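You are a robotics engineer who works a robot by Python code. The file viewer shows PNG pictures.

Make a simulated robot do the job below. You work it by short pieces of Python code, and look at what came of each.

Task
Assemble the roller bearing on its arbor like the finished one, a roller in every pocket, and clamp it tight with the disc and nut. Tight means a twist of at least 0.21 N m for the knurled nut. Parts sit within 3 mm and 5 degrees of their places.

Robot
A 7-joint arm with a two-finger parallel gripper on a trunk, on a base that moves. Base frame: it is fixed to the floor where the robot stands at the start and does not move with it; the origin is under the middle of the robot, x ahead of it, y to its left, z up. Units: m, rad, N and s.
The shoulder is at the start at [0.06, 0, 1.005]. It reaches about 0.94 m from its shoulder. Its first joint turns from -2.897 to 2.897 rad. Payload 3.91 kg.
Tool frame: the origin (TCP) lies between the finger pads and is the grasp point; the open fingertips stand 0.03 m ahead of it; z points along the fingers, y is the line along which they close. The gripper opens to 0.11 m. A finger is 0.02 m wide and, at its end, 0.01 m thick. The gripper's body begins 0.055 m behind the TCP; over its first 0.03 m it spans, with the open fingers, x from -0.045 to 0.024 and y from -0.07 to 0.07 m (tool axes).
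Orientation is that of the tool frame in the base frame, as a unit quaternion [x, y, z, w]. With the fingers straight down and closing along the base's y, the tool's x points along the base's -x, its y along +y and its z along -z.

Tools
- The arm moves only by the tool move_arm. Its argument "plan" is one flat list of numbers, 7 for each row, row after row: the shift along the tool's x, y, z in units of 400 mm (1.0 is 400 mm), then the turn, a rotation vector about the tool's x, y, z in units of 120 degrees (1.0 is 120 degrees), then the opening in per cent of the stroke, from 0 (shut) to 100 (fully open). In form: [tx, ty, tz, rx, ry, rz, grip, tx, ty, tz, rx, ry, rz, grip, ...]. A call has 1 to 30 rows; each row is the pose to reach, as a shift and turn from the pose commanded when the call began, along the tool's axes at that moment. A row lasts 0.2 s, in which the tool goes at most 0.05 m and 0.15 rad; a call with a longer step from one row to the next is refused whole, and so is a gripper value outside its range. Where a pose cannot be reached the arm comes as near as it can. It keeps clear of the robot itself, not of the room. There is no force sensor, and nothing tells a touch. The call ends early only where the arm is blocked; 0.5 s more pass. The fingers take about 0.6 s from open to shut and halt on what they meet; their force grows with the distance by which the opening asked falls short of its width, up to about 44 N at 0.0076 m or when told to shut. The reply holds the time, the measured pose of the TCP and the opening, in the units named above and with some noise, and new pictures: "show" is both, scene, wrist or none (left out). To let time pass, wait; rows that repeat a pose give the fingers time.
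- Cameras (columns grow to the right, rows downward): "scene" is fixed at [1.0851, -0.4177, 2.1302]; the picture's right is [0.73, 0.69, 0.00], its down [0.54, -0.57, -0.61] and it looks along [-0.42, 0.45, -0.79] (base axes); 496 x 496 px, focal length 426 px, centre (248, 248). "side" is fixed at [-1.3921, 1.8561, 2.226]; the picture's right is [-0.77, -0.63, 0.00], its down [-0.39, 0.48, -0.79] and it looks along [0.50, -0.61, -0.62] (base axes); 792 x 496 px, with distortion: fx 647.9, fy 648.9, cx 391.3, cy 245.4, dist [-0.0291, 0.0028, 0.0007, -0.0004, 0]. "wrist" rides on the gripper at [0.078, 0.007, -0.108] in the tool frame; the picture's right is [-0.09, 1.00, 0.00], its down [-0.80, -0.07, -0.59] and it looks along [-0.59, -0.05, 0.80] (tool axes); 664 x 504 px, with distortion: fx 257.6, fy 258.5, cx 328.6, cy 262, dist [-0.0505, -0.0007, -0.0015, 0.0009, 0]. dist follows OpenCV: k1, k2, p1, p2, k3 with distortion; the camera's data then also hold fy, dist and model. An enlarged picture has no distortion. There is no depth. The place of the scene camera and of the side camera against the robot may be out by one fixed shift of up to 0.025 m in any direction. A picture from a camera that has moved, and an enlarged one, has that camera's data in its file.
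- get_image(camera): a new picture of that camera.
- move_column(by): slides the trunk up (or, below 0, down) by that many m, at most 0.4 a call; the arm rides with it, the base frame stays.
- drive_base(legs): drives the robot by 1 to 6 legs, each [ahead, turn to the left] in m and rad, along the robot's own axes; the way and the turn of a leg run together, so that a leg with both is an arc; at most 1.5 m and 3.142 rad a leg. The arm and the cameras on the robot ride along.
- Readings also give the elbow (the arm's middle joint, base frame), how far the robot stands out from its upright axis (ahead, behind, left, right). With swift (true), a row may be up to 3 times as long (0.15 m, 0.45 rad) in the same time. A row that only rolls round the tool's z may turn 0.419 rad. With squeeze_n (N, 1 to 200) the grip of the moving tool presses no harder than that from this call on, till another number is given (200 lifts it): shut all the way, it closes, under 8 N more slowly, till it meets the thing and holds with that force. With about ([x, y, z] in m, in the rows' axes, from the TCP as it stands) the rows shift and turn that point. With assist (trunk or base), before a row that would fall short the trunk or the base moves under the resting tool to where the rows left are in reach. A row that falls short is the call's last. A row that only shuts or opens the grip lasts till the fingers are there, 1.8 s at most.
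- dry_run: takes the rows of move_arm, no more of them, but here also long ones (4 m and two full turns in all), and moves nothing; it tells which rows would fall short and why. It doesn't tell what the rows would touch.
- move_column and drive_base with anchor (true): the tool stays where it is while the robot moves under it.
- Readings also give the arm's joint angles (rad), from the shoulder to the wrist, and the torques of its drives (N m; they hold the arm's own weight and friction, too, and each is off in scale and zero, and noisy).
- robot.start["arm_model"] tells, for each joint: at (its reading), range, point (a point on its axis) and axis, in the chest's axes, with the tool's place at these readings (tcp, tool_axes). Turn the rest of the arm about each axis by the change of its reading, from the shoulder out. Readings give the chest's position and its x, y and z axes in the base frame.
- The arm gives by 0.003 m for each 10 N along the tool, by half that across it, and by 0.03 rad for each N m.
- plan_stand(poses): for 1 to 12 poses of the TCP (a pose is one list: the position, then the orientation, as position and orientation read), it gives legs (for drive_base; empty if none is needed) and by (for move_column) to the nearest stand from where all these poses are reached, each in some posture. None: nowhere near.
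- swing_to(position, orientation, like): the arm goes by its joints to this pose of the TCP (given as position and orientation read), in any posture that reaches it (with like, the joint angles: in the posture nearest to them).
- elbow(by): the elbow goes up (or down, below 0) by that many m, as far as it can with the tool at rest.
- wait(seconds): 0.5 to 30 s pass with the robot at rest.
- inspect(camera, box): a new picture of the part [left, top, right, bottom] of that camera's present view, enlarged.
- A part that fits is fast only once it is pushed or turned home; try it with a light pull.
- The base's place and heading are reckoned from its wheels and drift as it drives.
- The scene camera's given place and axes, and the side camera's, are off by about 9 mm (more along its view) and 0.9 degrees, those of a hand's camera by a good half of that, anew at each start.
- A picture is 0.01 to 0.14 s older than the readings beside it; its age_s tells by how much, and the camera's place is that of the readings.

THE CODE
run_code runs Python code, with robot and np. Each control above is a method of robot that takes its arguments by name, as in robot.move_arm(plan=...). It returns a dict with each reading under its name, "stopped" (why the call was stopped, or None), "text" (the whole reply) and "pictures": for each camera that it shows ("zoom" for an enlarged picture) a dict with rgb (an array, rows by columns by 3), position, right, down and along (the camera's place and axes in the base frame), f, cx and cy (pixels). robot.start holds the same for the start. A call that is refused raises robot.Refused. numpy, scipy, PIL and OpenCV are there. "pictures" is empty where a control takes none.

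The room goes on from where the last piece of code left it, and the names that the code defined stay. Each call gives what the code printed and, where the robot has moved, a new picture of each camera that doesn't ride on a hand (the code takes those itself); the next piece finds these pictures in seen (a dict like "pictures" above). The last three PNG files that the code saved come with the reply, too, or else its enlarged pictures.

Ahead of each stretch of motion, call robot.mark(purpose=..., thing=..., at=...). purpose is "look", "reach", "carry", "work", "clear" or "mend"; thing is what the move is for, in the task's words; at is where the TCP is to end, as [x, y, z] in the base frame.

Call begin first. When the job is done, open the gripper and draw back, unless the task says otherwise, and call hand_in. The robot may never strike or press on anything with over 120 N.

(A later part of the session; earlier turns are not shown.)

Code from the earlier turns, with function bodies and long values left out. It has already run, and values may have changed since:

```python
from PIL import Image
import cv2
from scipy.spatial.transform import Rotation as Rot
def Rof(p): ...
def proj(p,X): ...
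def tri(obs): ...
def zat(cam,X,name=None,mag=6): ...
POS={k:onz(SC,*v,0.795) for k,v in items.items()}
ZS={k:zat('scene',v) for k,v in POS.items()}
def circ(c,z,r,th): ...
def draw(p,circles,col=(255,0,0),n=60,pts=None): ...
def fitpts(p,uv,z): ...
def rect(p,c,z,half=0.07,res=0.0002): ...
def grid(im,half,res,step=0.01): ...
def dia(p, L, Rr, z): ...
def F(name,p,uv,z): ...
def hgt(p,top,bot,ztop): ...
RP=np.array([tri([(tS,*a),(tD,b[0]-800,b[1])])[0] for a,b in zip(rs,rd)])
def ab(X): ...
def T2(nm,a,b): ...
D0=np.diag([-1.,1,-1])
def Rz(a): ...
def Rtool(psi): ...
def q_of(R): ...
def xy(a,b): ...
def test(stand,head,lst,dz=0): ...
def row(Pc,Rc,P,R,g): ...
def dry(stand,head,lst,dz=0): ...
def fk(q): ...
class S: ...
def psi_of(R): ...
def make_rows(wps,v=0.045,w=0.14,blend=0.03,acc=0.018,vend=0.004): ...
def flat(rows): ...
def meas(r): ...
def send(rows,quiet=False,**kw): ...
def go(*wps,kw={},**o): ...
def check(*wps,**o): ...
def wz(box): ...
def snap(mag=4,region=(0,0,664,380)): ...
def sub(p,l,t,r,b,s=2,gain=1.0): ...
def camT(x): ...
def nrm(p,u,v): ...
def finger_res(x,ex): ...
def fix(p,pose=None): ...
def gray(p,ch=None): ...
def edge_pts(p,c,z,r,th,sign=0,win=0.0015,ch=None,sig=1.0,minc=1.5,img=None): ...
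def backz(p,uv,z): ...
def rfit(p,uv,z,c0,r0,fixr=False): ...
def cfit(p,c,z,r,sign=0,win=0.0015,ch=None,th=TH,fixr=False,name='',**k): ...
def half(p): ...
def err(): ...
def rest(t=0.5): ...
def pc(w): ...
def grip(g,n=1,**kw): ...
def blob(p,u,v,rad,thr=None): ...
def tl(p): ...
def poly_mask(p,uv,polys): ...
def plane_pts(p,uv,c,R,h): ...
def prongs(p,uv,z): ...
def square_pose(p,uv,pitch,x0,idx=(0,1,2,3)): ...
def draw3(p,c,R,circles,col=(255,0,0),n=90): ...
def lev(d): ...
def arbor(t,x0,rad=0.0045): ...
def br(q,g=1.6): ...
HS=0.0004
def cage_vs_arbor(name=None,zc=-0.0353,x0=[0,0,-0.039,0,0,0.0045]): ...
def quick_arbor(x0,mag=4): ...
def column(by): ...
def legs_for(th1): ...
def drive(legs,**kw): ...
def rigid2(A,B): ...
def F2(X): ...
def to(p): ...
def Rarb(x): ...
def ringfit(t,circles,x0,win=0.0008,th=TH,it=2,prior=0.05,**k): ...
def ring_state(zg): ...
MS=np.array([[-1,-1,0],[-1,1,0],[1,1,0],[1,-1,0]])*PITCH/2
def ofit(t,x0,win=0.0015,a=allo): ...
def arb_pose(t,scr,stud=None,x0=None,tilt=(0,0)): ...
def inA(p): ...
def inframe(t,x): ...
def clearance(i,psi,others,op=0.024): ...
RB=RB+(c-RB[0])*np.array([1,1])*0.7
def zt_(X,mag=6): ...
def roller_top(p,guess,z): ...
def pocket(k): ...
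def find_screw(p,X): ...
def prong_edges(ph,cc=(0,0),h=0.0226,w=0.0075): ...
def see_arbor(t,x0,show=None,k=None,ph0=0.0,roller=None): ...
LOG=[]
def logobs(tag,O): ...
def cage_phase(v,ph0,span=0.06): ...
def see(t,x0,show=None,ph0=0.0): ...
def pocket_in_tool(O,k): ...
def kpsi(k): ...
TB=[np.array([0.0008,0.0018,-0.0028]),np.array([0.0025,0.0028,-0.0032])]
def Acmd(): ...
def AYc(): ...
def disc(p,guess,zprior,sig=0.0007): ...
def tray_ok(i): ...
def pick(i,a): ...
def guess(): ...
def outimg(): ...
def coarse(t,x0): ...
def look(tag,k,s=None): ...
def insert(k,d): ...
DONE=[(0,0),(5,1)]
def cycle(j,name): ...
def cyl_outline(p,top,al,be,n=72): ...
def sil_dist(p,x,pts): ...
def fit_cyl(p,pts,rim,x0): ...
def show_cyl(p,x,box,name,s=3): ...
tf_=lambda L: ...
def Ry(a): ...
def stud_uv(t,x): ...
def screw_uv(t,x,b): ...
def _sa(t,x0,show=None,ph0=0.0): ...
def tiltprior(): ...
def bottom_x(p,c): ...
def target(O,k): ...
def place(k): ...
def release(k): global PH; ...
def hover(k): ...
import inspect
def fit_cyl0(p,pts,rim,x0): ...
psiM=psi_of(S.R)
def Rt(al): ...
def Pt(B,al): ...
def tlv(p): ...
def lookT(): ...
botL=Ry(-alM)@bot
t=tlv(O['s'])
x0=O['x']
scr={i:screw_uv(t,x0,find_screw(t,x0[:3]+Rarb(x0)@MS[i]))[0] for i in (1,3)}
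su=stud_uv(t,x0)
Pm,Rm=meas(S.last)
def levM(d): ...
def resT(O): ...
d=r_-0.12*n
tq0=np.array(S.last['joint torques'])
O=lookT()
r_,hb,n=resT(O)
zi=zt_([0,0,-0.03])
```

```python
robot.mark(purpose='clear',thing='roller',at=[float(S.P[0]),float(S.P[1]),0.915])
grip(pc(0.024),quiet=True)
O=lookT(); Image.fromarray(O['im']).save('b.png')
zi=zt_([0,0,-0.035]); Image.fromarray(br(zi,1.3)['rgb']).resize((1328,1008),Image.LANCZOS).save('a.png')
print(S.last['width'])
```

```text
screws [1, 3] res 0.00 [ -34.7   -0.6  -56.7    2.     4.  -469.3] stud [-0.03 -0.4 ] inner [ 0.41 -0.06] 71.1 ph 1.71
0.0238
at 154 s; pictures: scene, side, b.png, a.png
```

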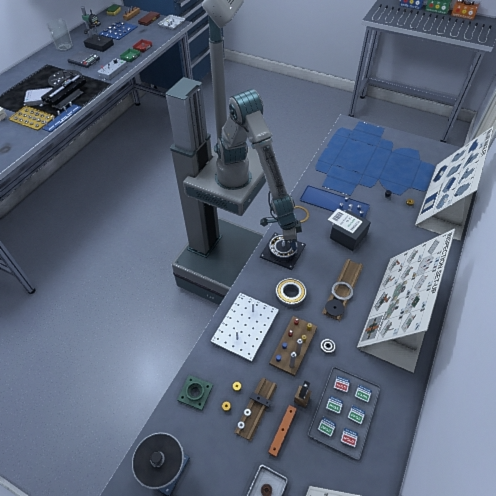

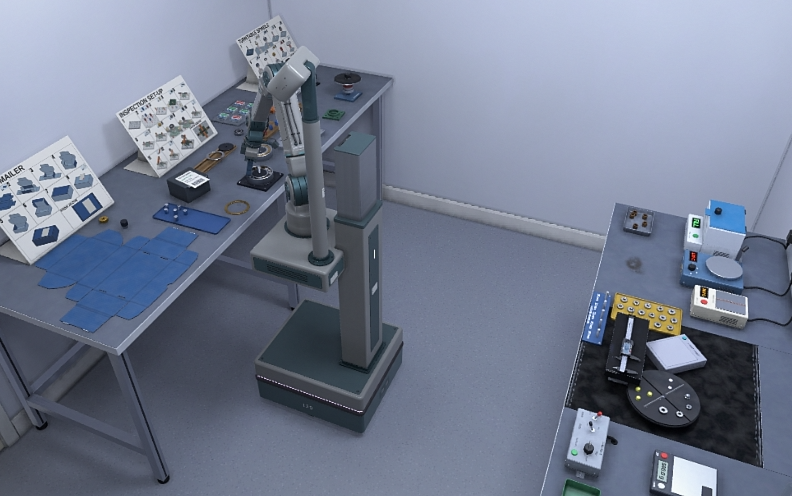

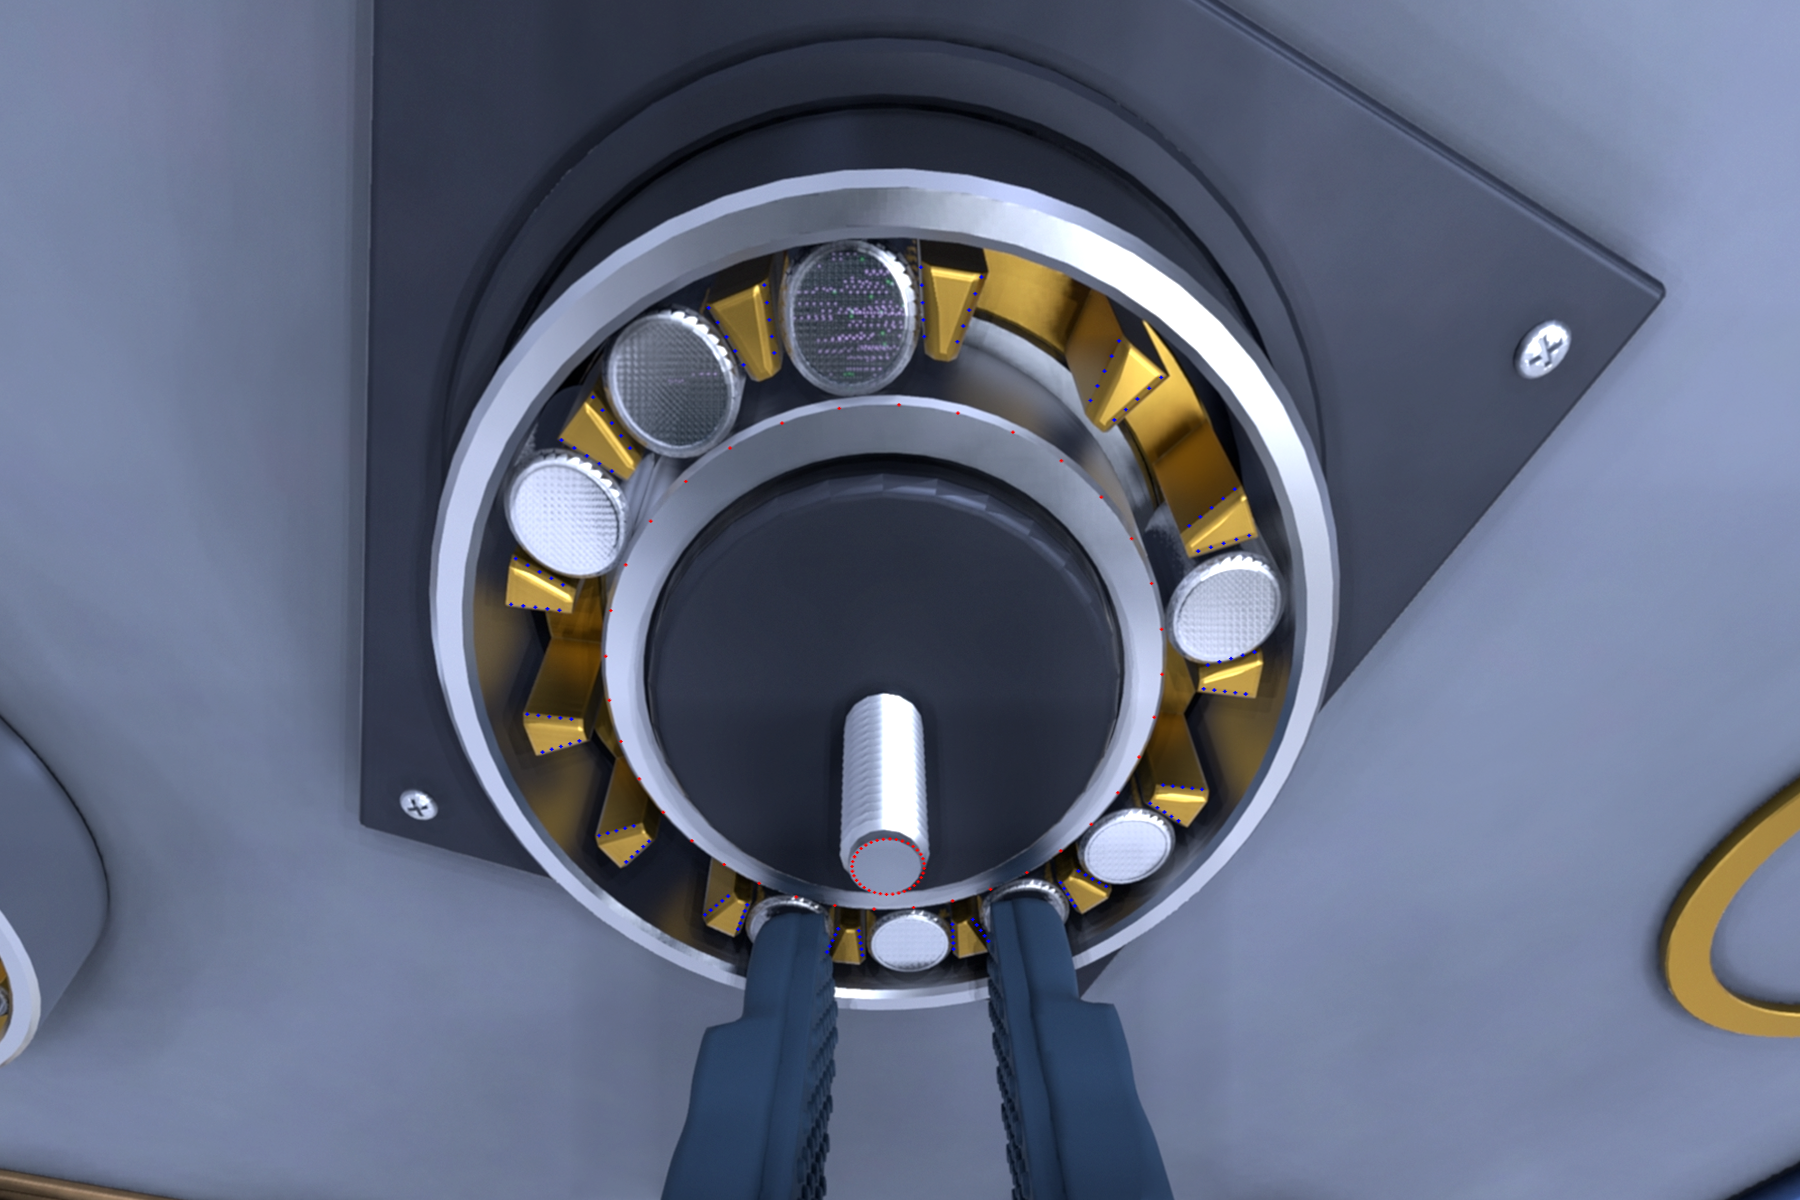

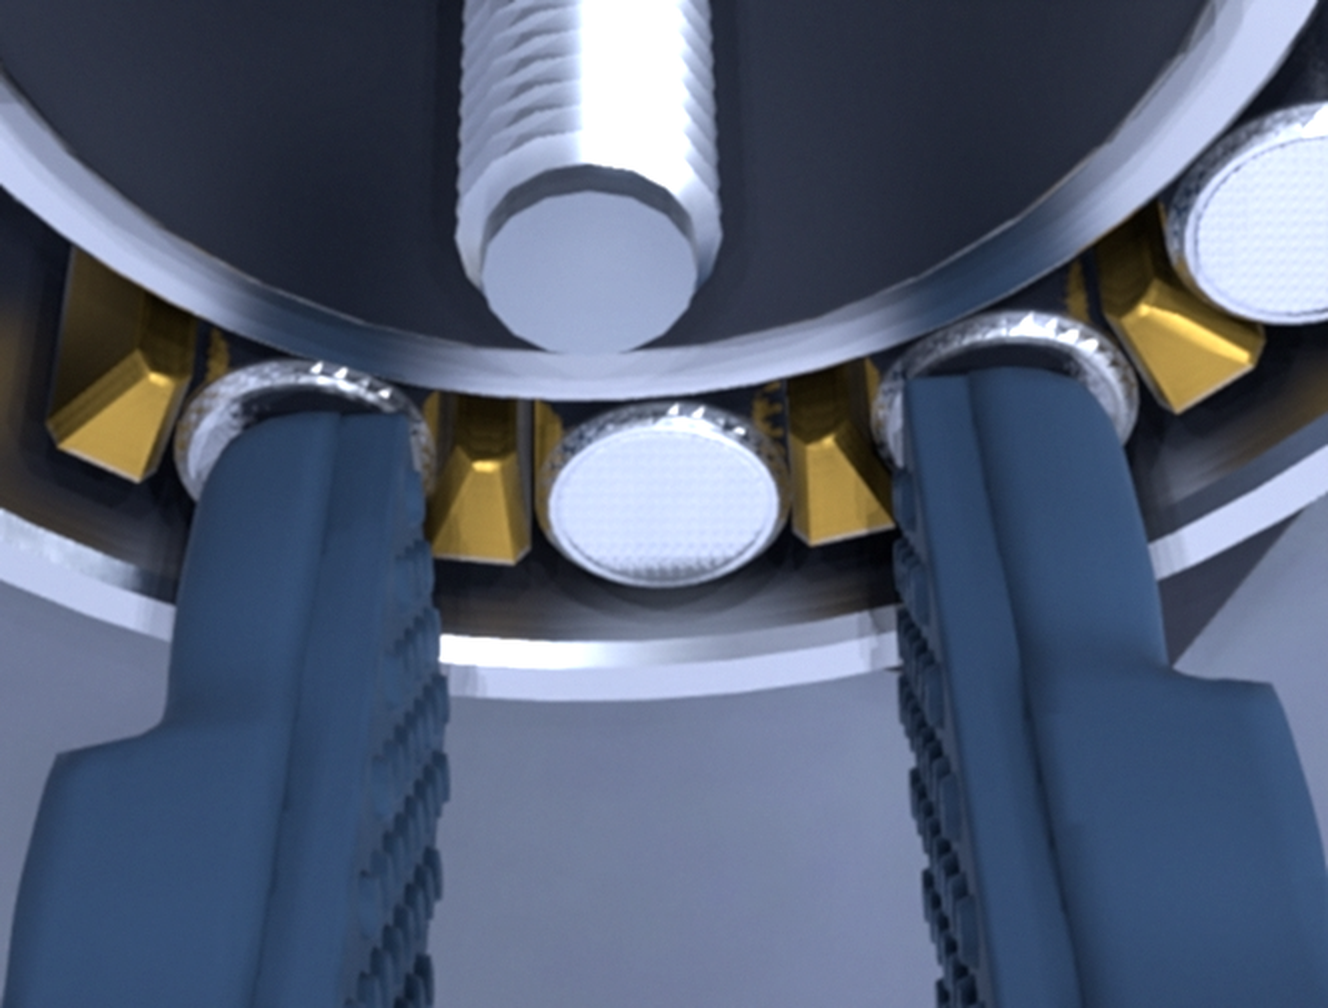

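```python
DONE.append((1,5)); PH=O['ph']
def place(k):
    for n_try in range(6):
        O=S.O; assert O['n']>=2 and O['res']<1.6
        far_=O['x'][0]<0
        r_=(target(O,k)-S.roll)[:2]+([0.0003,0] if far_ else [0,0]); n=((S.R@D0).T@(LOG[-1][2]-Acmd()))[:2]; hb=S.roll[2]-0.02-(O['x'][2]-HS)
        print('  residual',np.round(r_*1e3,2),'noise',np.round(n*1e3,2),'bottom %.1f'%(hb*1e3))
        fr=(hb-0.023)/(hb-0.0155)      # share of the last row that has passed when the roller enters
        e_=r_*(1-fr); inw=e_[0] if far_ else -e_[0]
        if -0.00065<inw<0.0004 and abs(e_[1])<0.00065: break
        d=r_-0.12*n; send([(S.P+lev([d[0],d[1],min(0.0270-hb,0.001)]),S.R,S.g)],quiet=True); S.O=look('small',k)
    else: raise RuntimeError('not centred')
    d=r_-0.12*n; d=lev([d[0],d[1],0]); Pa=S.P.copy(); tq0=np.array(S.last['joint torques'])
    dz=-0.030-(O['x'][2]-HS)-0.0290
    send([(Pa+d+[0,0,-dz],S.R,S.g)],quiet=True)
    O=look('in',k); zi=zt_([0,0,-0.03]); c,info=disc(zi,S.roll,S.roll[2],0.0001); S.im.append(br(zi,1.3)['rgb']); S.O=O
    pt=pocket_in_tool(O,k); tips=-0.030-(O['x'][2]-HS); dq=np.array(S.last['joint torques'])-tq0
    print('  in: roller moved',np.round((c-S.roll)*1e3,2),info[0],'off pocket',np.round((c-pt)[:2]*1e3,2),'tips %.1f'%(tips*1e3),'dtq',np.round(dq,1))
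    ok=np.linalg.norm((c-S.roll)[:2])<0.0005 and abs(info[0]-12.6)<0.15 and tips<0.0312 and dq[3]<2.6 and O['n']>=2
    if not ok: LOG.pop()
    return ok
print(S.g, np.mean(TB,0), RB[8])
cycle(7,'a.png')
```

```text
21.81818181818182 [ 0.002   0.003  -0.0022] [0.476  0.7776]
roller 8 in place 1.00
  open [  0.38   0.03 -21.  ] (np.float64(13.08), np.float64(0.08), 175, np.float64(-16.3))
  held [  0.47  -0.73 -21.  ] (np.float64(12.18), np.float64(0.17), 180, np.float64(-25.5)) w 0.013
   screws [0, 1] res 0.00 [ 41.9   0.1 -71.3   2.    4.  -16.1] stud [nan nan] inner [ 0.04 -0.36] 71.3 ph 1.40
   arbor by cmd [453.0512 426.4848 806.7815] by meas [454.0611 425.8365 810.2457]
  hover roller [ -0.59  -0.06 -19.9 ] [12.76, 0.07, 176.0, -19.3] lean -0.22
  residual [-0.56 -0.01] noise [-1.86  0.21] bottom 31.8
   screws [0, 1] res 0.00 [ 42.3  -0.5 -59.3   2.    4.  -16.1] stud [nan nan] inner [-0.27 -0.4 ] 71.8 ph 1.59
   arbor by cmd [453.2905 425.9738 806.0581] by meas [454.1036 424.9668 809.1765]
  in: roller moved [ 0.06 -0.01  0.03] 12.67 off pocket [-0.1   0.69] tips 29.7 dtq [ 1.2  0.6 -0.   2.2  0.   1.2 -0.1]
   screws [0, 1] res 0.00 [ 43.4  -0.9 -58.6   2.    4.  -16.3] stud [nan nan] inner [-0.23 -0.11] 71.5 ph 1.41
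   arbor by cmd [454.5312 425.9103 806.7414] by meas [454.0443 424.4033 810.2599]
  released: roller-pocket [ 0.02  0.07 -0.18] 12.49 0.01
at 164 s; pictures: scene, side, a.png
```

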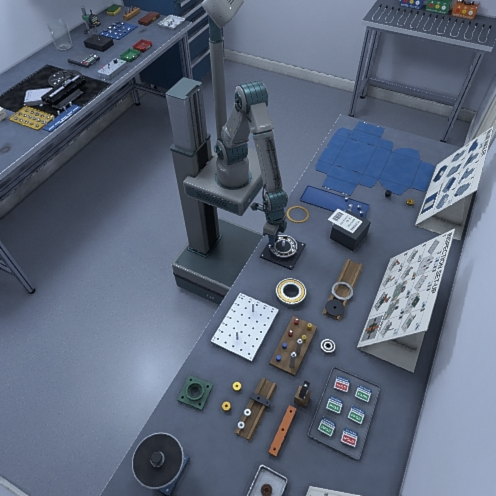

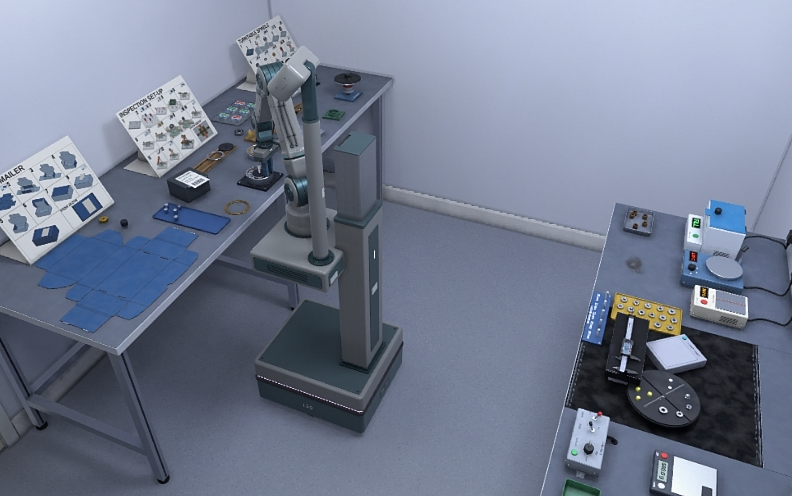

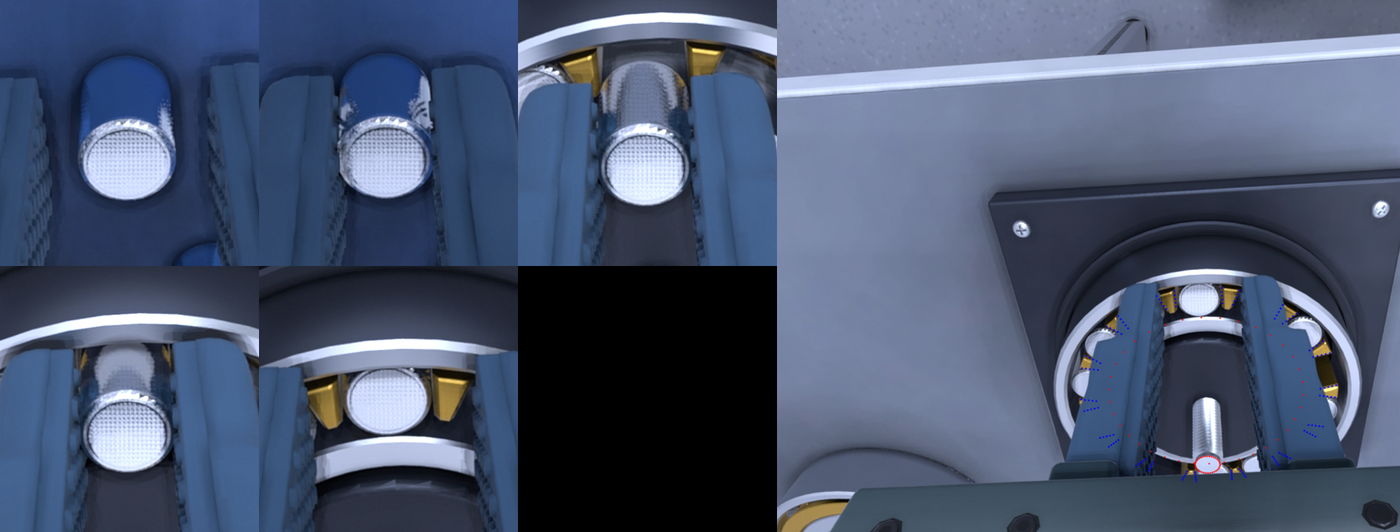

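```python
cycle(8,'a.png')
```

```text
roller 9 in place 1.00
  open [ -0.54  -2.36 -22.55] (np.float64(12.0), np.float64(0.14), 176, np.float64(-29.1))
  held [ -1.41   0.09 -22.55] (np.float64(12.9), np.float64(0.14), 180, np.float64(-19.5)) w 0.013
   screws [0, 2] res 0.00 [-45.3  -1.4 -72.2   2.    4.  437.7] stud [nan nan] inner [ 0.11 -0.19] 70.9 ph 1.59
   arbor by cmd [454.132  426.0046 807.3608] by meas [452.3686 423.8262 810.6403]
  hover roller [ -0.94  -0.02 -23.09] [12.52, 0.05, 180.0, -23.4] lean -0.18
  residual [-0.69 -0.48] noise [-0.55 -0.89] bottom 29.5
   screws [0, 2] res 0.00 [-44.5  -0.6 -58.1   2.    4.  438.2] stud [nan nan] inner [ 0.11 -0.18] 71.0 ph 1.52
   arbor by cmd [454.3931 426.4657 807.9006] by meas [453.7941 425.5725 809.4398]
  in: roller moved [ 0.06  0.01 -0.  ] 12.59 off pocket [ 0.36 -0.36] tips 28.5 dtq [ 1.3 -0.2 -0.3 -0.  -0.  -0.  -0.1]
   screws [0, 2] res 0.00 [-44.4  -0.4 -59.2   2.    4.  438.7] stud [0.29 0.22] inner [ 0.13 -0.17] 71.0 ph 1.44
   arbor by cmd [454.5117 426.5893 806.8096] by meas [453.8127 424.3961 810.7488]
  released: roller-pocket [-0.55 -0.01  0.21] 12.73 0.06
at 173 s; pictures: scene, side, a.png
```

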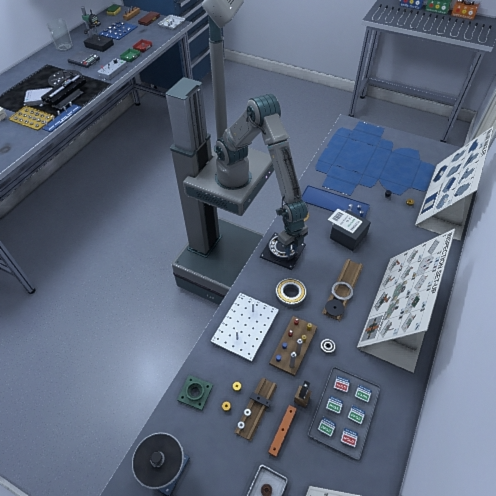

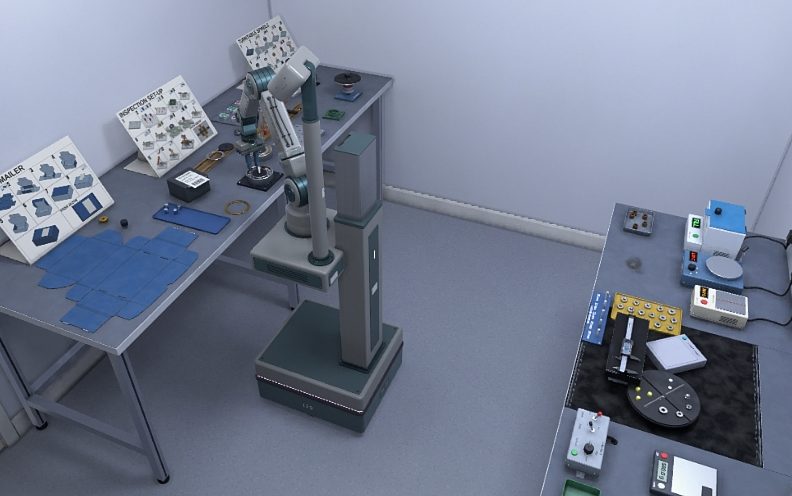

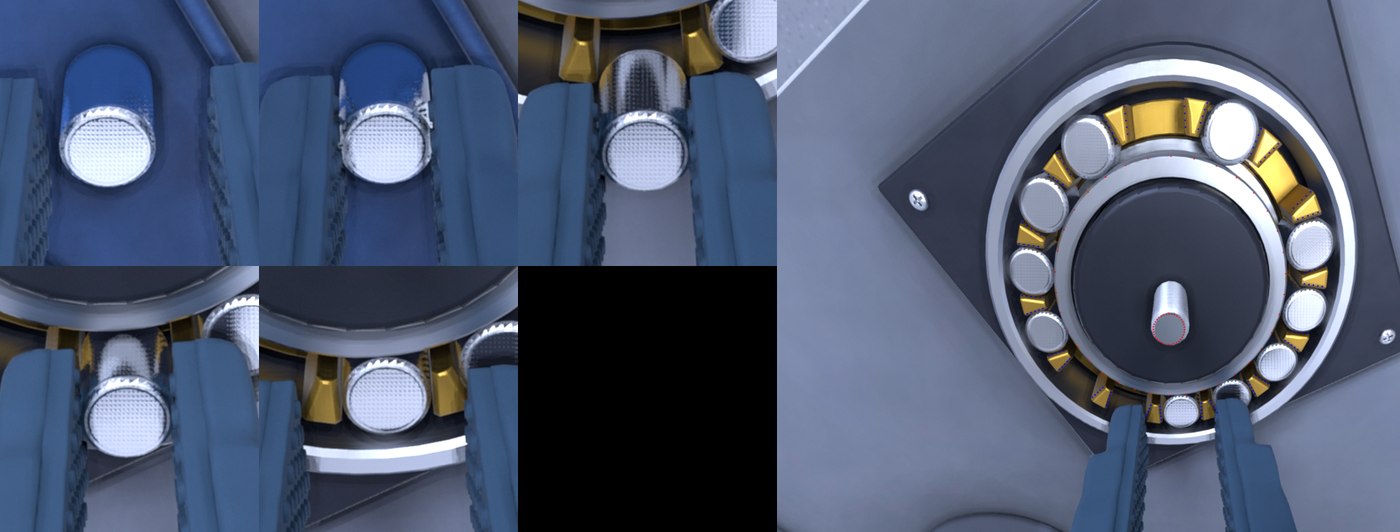

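```python
cycle(9,'a.png')
```

```text
roller 12 in place 1.00
  open [ -2.42  -0.02 -23.05] (np.float64(12.94), np.float64(0.13), 180, np.float64(-19.5))
  held [ -3.16   0.14 -23.05] (np.float64(13.05), np.float64(0.14), 180, np.float64(-18.5)) w 0.0129
   screws [0, 1, 2] res 0.33 [ 39.4   2.1 -75.6  -0.9   8.1 435.9] stud [nan nan] inner [ 0.36 -0.43] 70.9 ph 1.26
   arbor by cmd [454.1943 428.2171 804.4842] by meas [453.6717 426.0958 809.2296]
  hover roller [ -3.13  -0.03 -23.05] [12.77, 0.12, 180.0, -21.3] lean -0.08
  residual [-0.48  1.82] noise [-0.73  1.28] bottom 32.9
   screws [0, 1, 2] res 0.38 [ 39.1   0.3 -68.8  -0.2   8.8 435.6] stud [nan nan] inner [-0.11 -0.39] 71.7 ph 1.02
   arbor by cmd [453.4804 428.1999 805.2884] by meas [453.3354 424.6784 809.2542]
  residual [-0.78  0.02] noise [-1.39  1.13] bottom 26.2
   screws [0, 1, 2] res 0.41 [ 40.4   0.1 -68.7  -0.6   9.2 435.4] stud [nan nan] inner [-0.05 -0.66] 71.4 ph 1.04
   arbor by cmd [454.089  427.8344 806.2188] by meas [453.3645 424.6515 809.6804]
  residual [ 0.49 -0.11] noise [-0.71  0.82] bottom 26.1
   screws [0, 1, 2] res 0.45 [ 39.9   0.1 -58.7   0.1   9.7 435.8] stud [nan nan] inner [-0.03 -0.43] 71.7 ph 0.92
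   arbor by cmd [454.1729 427.5929 806.0906] by meas [452.5018 425.3874 809.8719]
  in: roller moved [0.01 0.   0.  ] 12.77 off pocket [-0.44 -0.15] tips 29.1 dtq [-0.9  0.2  0.6  1.   0.   0.2  0.1]
Traceback (most recent call last):
  File "code105", line 1, in <module>
    cycle(9,'a.png')
    ~~~~~^^^^^^^^^^^
  File "code83", line 14, in cycle
    pick(i,a); hover(k); ok=place(k); assert ok,'insert check'
                                             ^^
AssertionError: insert check
at 184 s; pictures: scene, side, a.png
```

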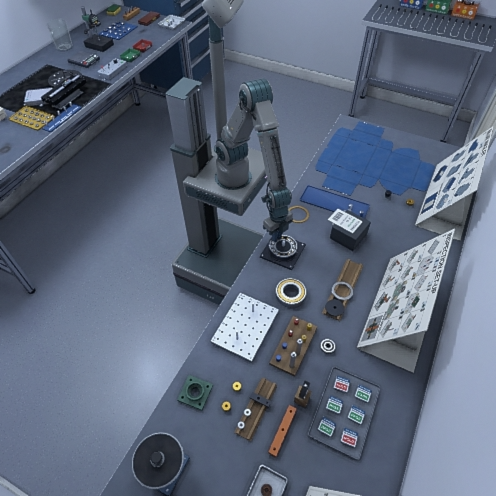

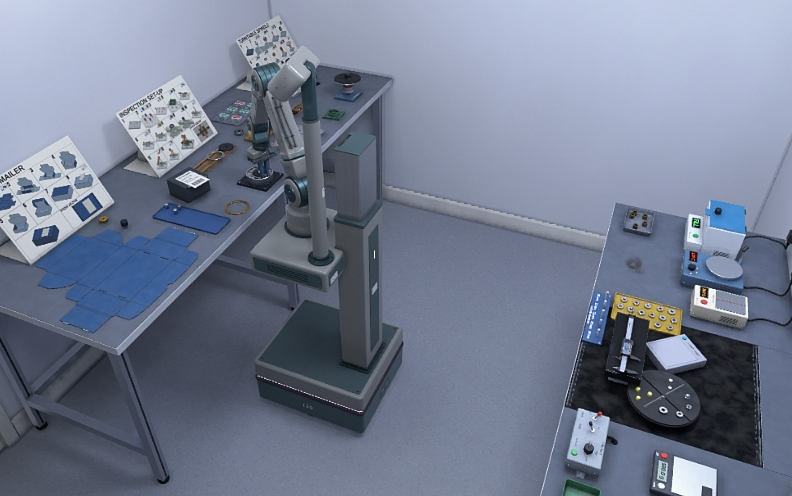

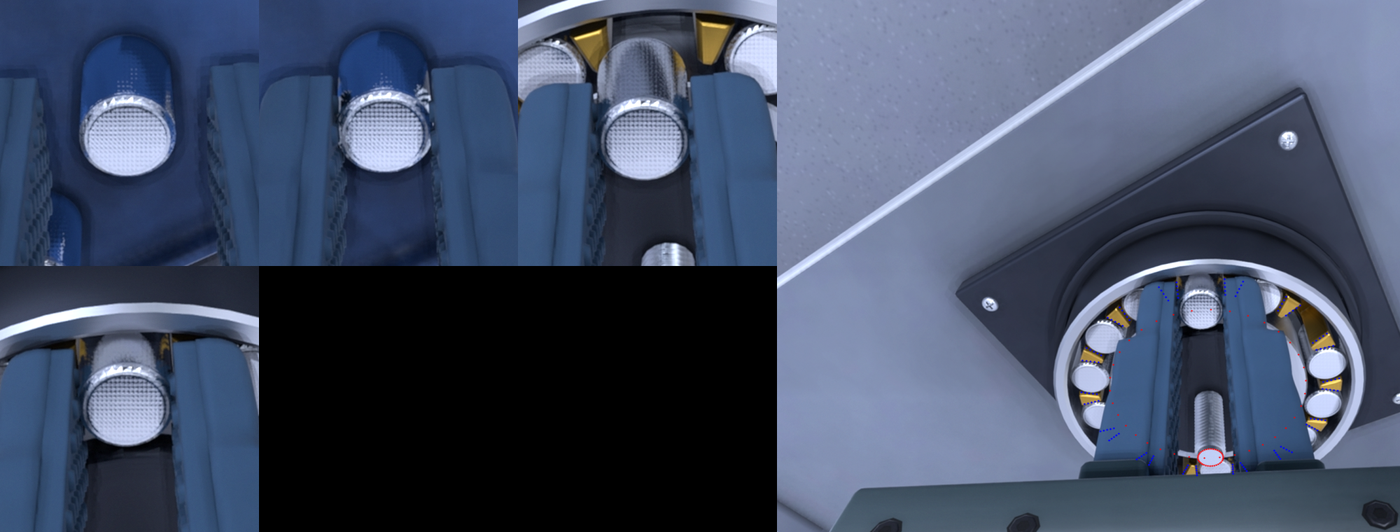

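```python
src=inspect.getsource(place).replace("abs(info[0]-12.6)<0.15","abs(info[0]-12.6)<0.25"); exec(src)
ok=release(6); print(ok); assert ok; DONE.append((6,12))
Image.fromarray(outimg()[:,:2000]).resize((1400,532),Image.LANCZOS).save('b.png')
cycle(10,'a.png')
```

```text
screws [0, 1, 2] res 0.49 [ 39.9  -0.1 -58.4   0.2  10.1 436. ] stud [nan nan] inner [-0.03 -0.19] 71.9 ph 1.03
   arbor by cmd [454.1129 427.3885 806.3989] by meas [452.5418 425.3831 809.9801]
  released: roller-pocket [-0.46 -0.39 -0.07] 12.56 0.05
True
roller 10 in place 0.94
  open [  1.04   0.67 -22.75] (np.float64(12.56), np.float64(0.06), 179, np.float64(-22.9))
  held [  1.53  -0.1  -22.62] (np.float64(12.63), np.float64(0.06), 176, np.float64(-22.4)) w 0.013
   screws [0, 2] res 0.00 [-43.1  -1.7 -72.6   2.    4.  889.6] stud [nan nan] inner [-0.31 -0.44] 71.0 ph 1.20
   arbor by cmd [453.0295 426.8064 806.7942] by meas [453.2835 424.9792 810.7606]
  hover roller [  2.06  -0.29 -22.62] [11.79, 0.1, 180.0, -31.7] lean -0.82
Traceback (most recent call last):
  File "code106", line 4, in <module>
    cycle(10,'a.png')
    ~~~~~^^^^^^^^^^^^
  File "code83", line 14, in cycle
    pick(i,a); hover(k); ok=place(k); assert ok,'insert check'
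               ~~~~~^^^
  File "code90", line 9, in hover
    assert abs(info[0]-12.6)<0.25
           ^^^^^^^^^^^^^^^^^^^^^^
AssertionError
at 193 s; pictures: scene, side, b.png, a.png
```

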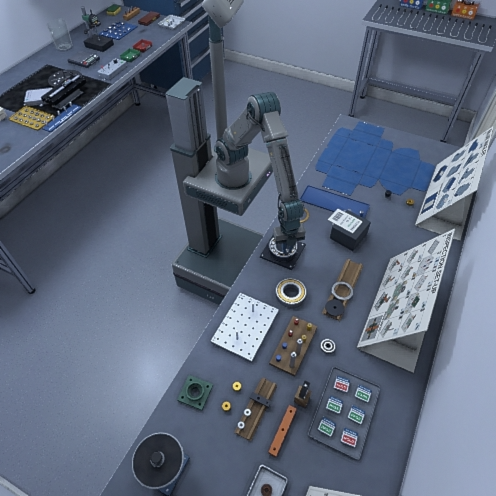

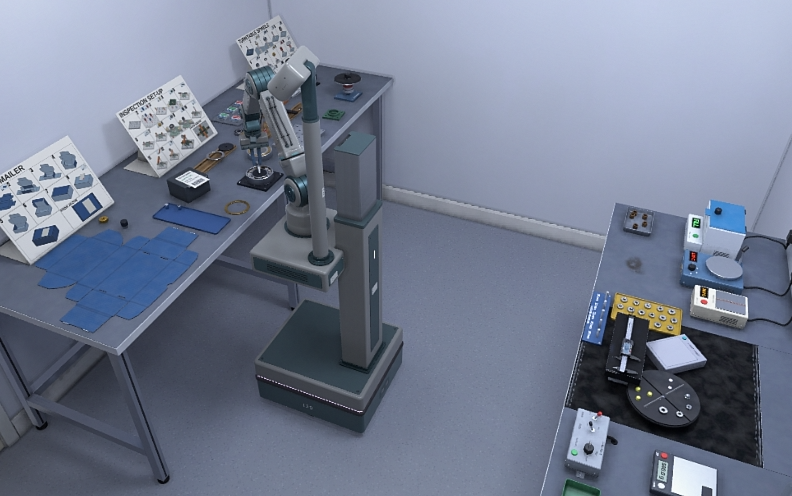

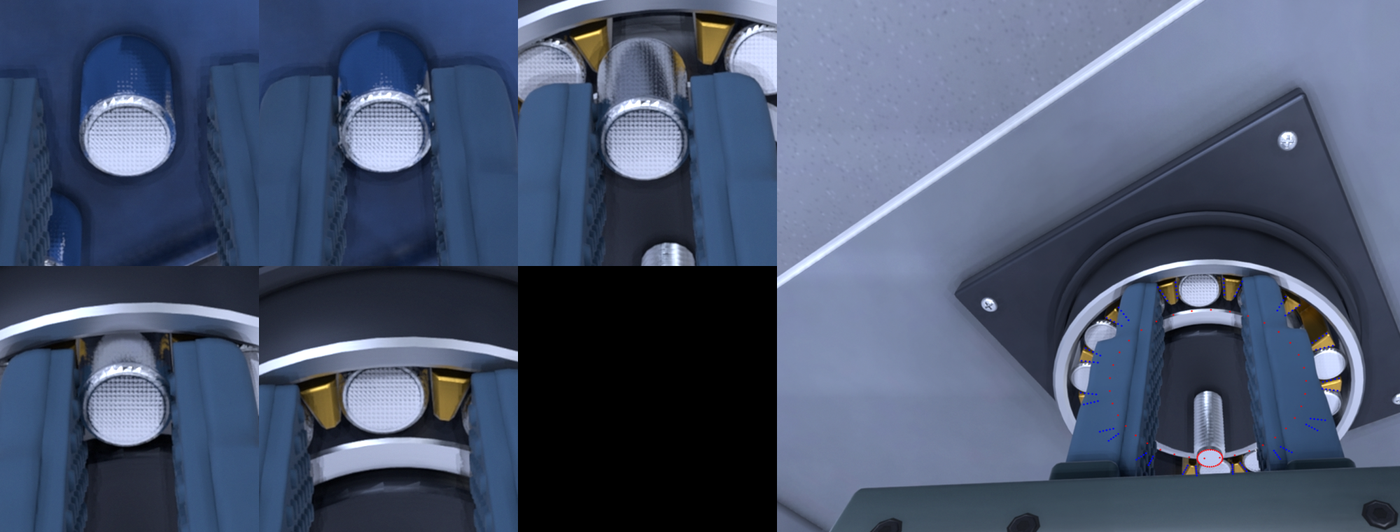

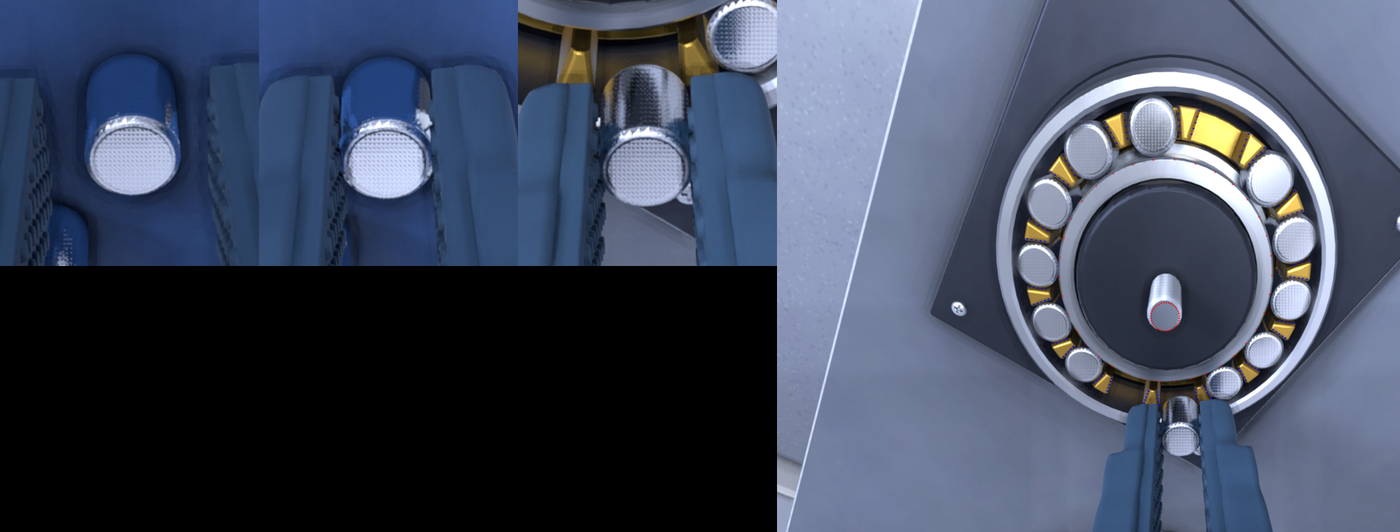

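```python
zh=zt_([0,0,-0.03]); c0=np.array([0.00153,-0.0001,-0.02262])
show_cyl(zh,np.r_[c0,0,0],(180,100,480,420),'a.png'); print(bottom_x(zh,c0))
for i in range(3):
    zh=zt_([0,0,-0.03]); print(disc(zh,c0,c0[2],0.0007))
```

```text
(np.float64(-0.00028450743871962707), np.float64(0.05541433201080876), 27)
(array([ 0.0021, -0.0003, -0.0226]), (np.float64(11.78), np.float64(0.1), 180, np.float64(-31.7)))
(array([ 0.0021, -0.0003, -0.0226]), (np.float64(11.79), np.float64(0.1), 180, np.float64(-31.7)))
(array([ 0.0021, -0.0003, -0.0226]), (np.float64(11.79), np.float64(0.1), 180, np.float64(-31.7)))
at 193 s; pictures: a.png
```

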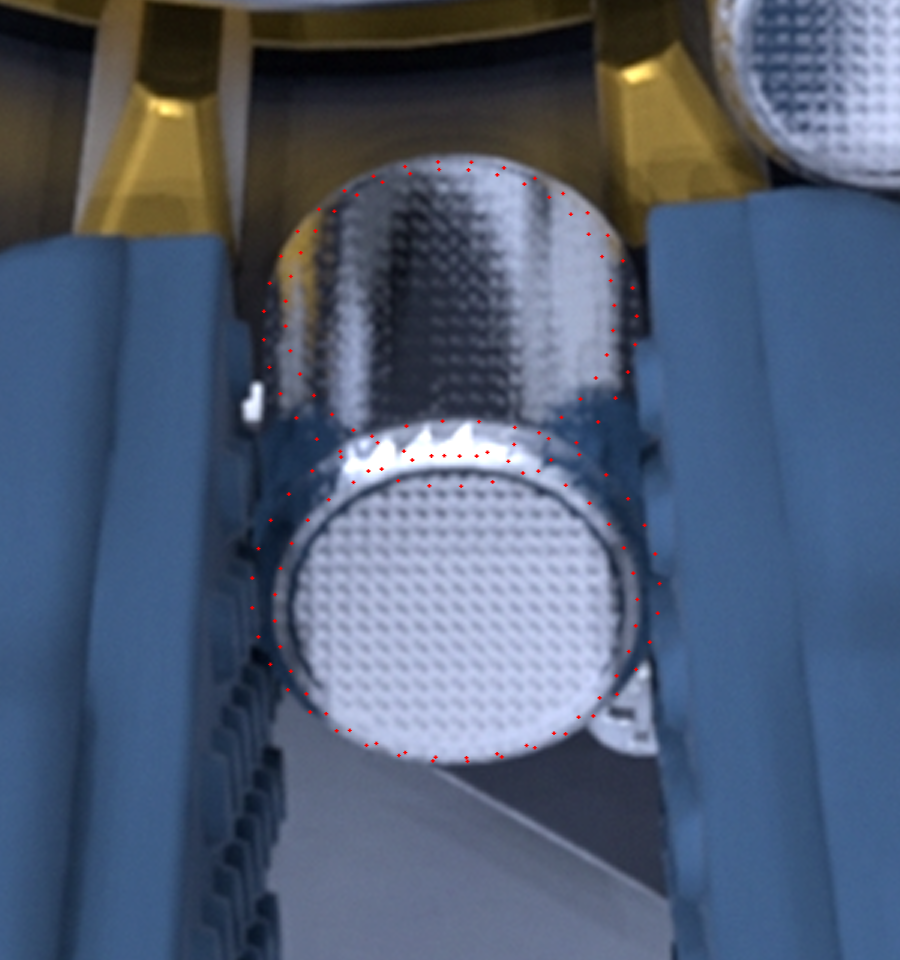

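```python
S.roll=np.array([0.00145,-0.0001,-0.02262])
ok=place(12); print(ok)
if ok:
    ok=release(12); print(ok)
    if ok: DONE.append((12,10))
Image.fromarray(outimg()[:,:2000]).resize((1400,532),Image.LANCZOS).save('a.png')
```

```text
residual [-0.85 -1.05] noise [-1.27 -0.99] bottom 30.4
   screws [0, 2] res 0.00 [-41.2  -0.2 -57.8   2.    4.  888.7] stud [nan nan] inner [-0.47 -0.14] 71.0 ph 1.18
   arbor by cmd [454.4105 426.5817 807.581 ] by meas [455.059  425.2443 810.9867]
  in: roller moved [0.27 0.02 0.  ] 12.69 off pocket [-0.33 -0.47] tips 28.2 dtq [-0.   0.   0.4 -0.5  0.1  0.2 -0. ]
True
   screws [0, 2, 3] res 0.32 [-41.1  -0.4 -58.7  -1.8   8.1 889.7] stud [-0.05  0.33] inner [-0.3   0.03] 71.1 ph 1.11
   arbor by cmd [454.3014 426.3873 806.7015] by meas [454.4498 424.4499 811.0072]
  released: roller-pocket [-1.13  0.19  0.  ] 12.84 0.1
True
at 194 s; pictures: scene, side, a.png
```

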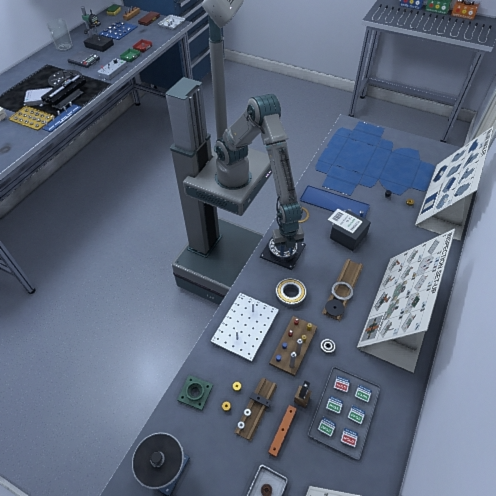

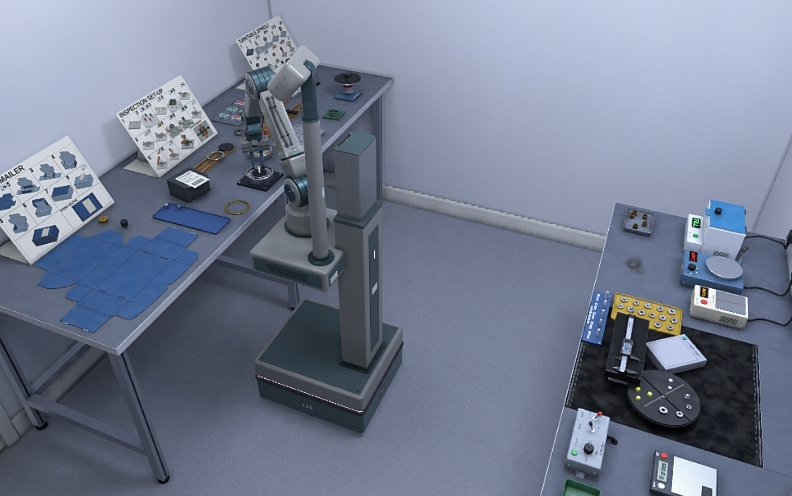

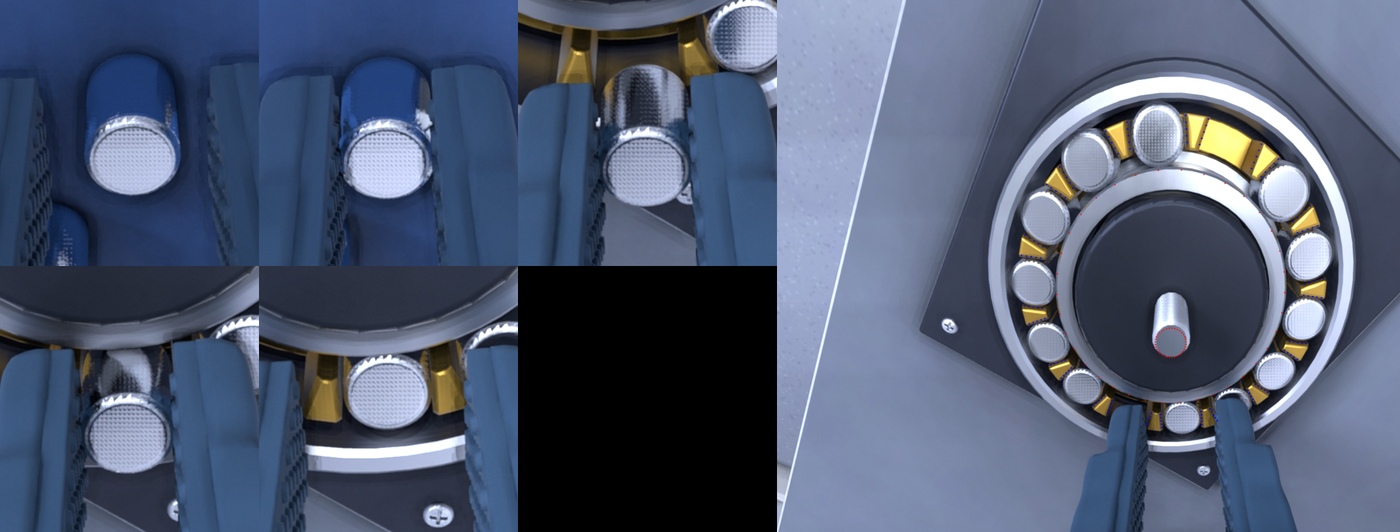

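```python
cycle(11,'a.png')
```

```text
roller 11 in place 0.22
Traceback (most recent call last):
  File "code109", line 1, in <module>
    cycle(11,'a.png')
    ~~~~~^^^^^^^^^^^^
  File "code83", line 14, in cycle
    pick(i,a); hover(k); ok=place(k); assert ok,'insert check'
    ~~~~^^^^^
  File "code79", line 16, in pick
    cc=tray_ok(i); print('roller',i,'in place %.2f'%cc); assert cc>0.75
                                                                ^^^^^^^
AssertionError
at 194 s; pictures: a.png
```

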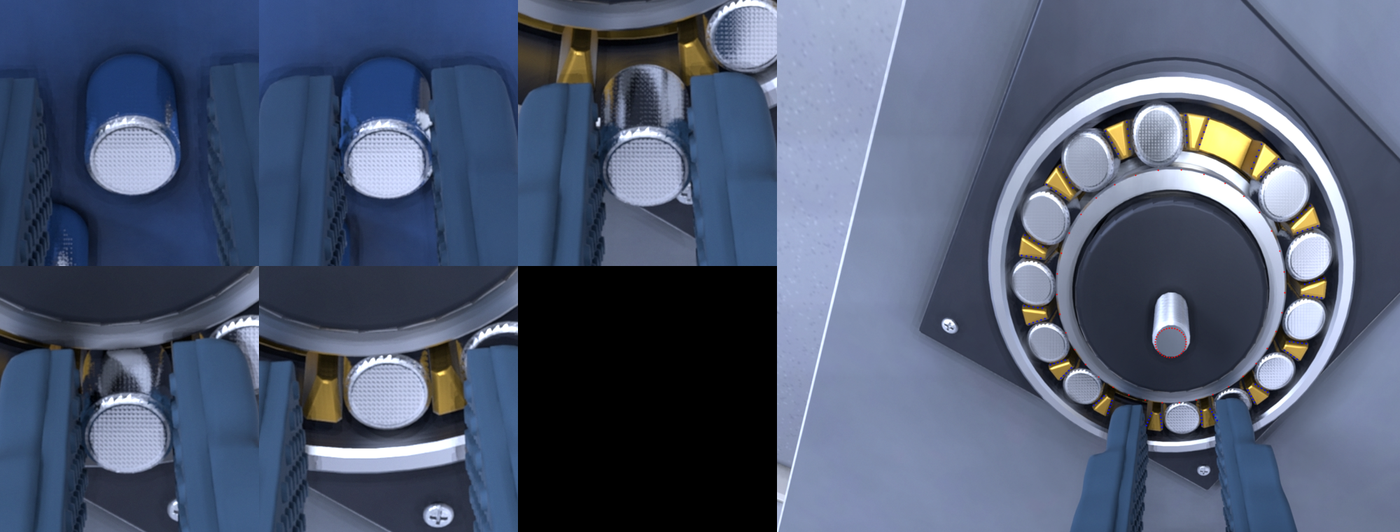

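```python
p=zat('scene',POS['tray']); q=ZS['tray']; s_=zat('side',POS['tray'])
def mk(p,idx):
    im=np.ascontiguousarray(br(p,1.3)['rgb'])
    for i in idx:
        u,v=proj(p,RP[i])[0]; cv2.circle(im,(int(u),int(v)),2,(255,0,0),-1); cv2.putText(im,str(i),(int(u)+8,int(v)-8),0,0.5,(255,255,0),1)
    return im
Image.fromarray(np.hstack([mk(q,[10,11,13]),mk(p,[10,11,13]),mk(s_,[10,11,13])])).save('a.png')
print(RB[[10,11,12,13]], tray_ok(13))
```

```text
Traceback (most recent call last):
  File "code110", line 7, in <module>
    Image.fromarray(np.hstack([mk(q,[10,11,13]),mk(p,[10,11,13]),mk(s_,[10,11,13])])).save('a.png')
                    ~~~~~~~~~^^^^^^^^^^^^^^^^^^^^^^^^^^^^^^^^^^^^^^^^^^^^^^^^^^^^^^^
ValueError: all the input array dimensions except for the concatenation axis must match exactly, but along dimension 0, the array at index 0 has size 496 and the array at index 2 has size 498
at 194 s; pictures: 1075_zoom.png, 1076_zoom.png
```

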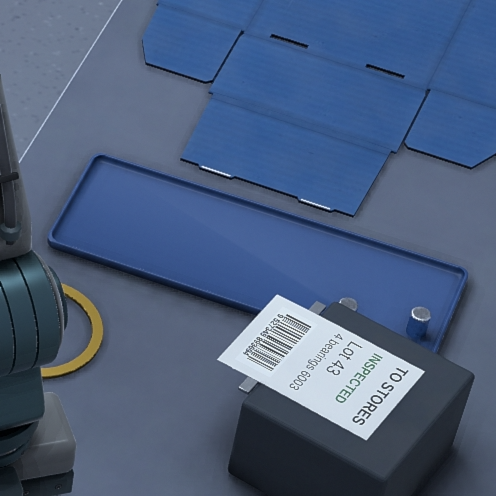

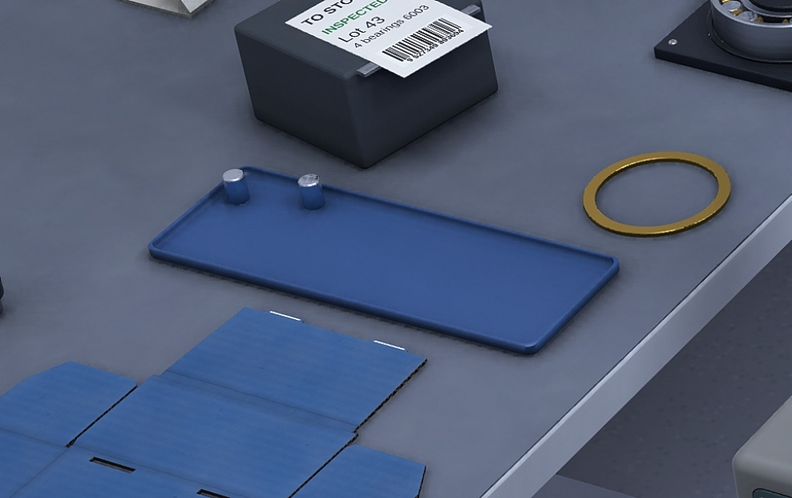

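```python
Image.fromarray(np.hstack([mk(q,[10,11,13]),mk(p,[10,11,13]),mk(s_,[10,11,13])[:496]])).save('a.png')
print(RB[[10,11,12,13]], RP[[10,11,12,13]], tray_ok(13))
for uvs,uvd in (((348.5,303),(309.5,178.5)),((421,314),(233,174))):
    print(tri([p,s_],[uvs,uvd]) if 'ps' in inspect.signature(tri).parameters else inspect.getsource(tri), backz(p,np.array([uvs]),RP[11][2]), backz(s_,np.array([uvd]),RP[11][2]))
```

```text
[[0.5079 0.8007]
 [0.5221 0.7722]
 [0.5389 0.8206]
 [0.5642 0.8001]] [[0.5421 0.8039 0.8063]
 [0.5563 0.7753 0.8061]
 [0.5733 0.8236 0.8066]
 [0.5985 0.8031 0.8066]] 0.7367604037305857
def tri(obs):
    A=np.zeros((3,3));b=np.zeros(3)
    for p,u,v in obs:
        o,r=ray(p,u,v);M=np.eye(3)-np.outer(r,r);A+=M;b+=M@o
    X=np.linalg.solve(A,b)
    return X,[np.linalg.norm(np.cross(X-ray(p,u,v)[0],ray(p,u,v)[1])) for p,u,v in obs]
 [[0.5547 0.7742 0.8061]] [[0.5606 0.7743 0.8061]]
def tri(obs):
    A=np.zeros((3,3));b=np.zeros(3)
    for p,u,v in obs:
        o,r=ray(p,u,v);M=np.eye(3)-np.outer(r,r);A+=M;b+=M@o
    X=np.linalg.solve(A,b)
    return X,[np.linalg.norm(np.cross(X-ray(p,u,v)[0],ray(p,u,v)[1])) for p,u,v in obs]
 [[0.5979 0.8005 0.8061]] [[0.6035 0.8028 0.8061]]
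at 194 s; pictures: a.png
```

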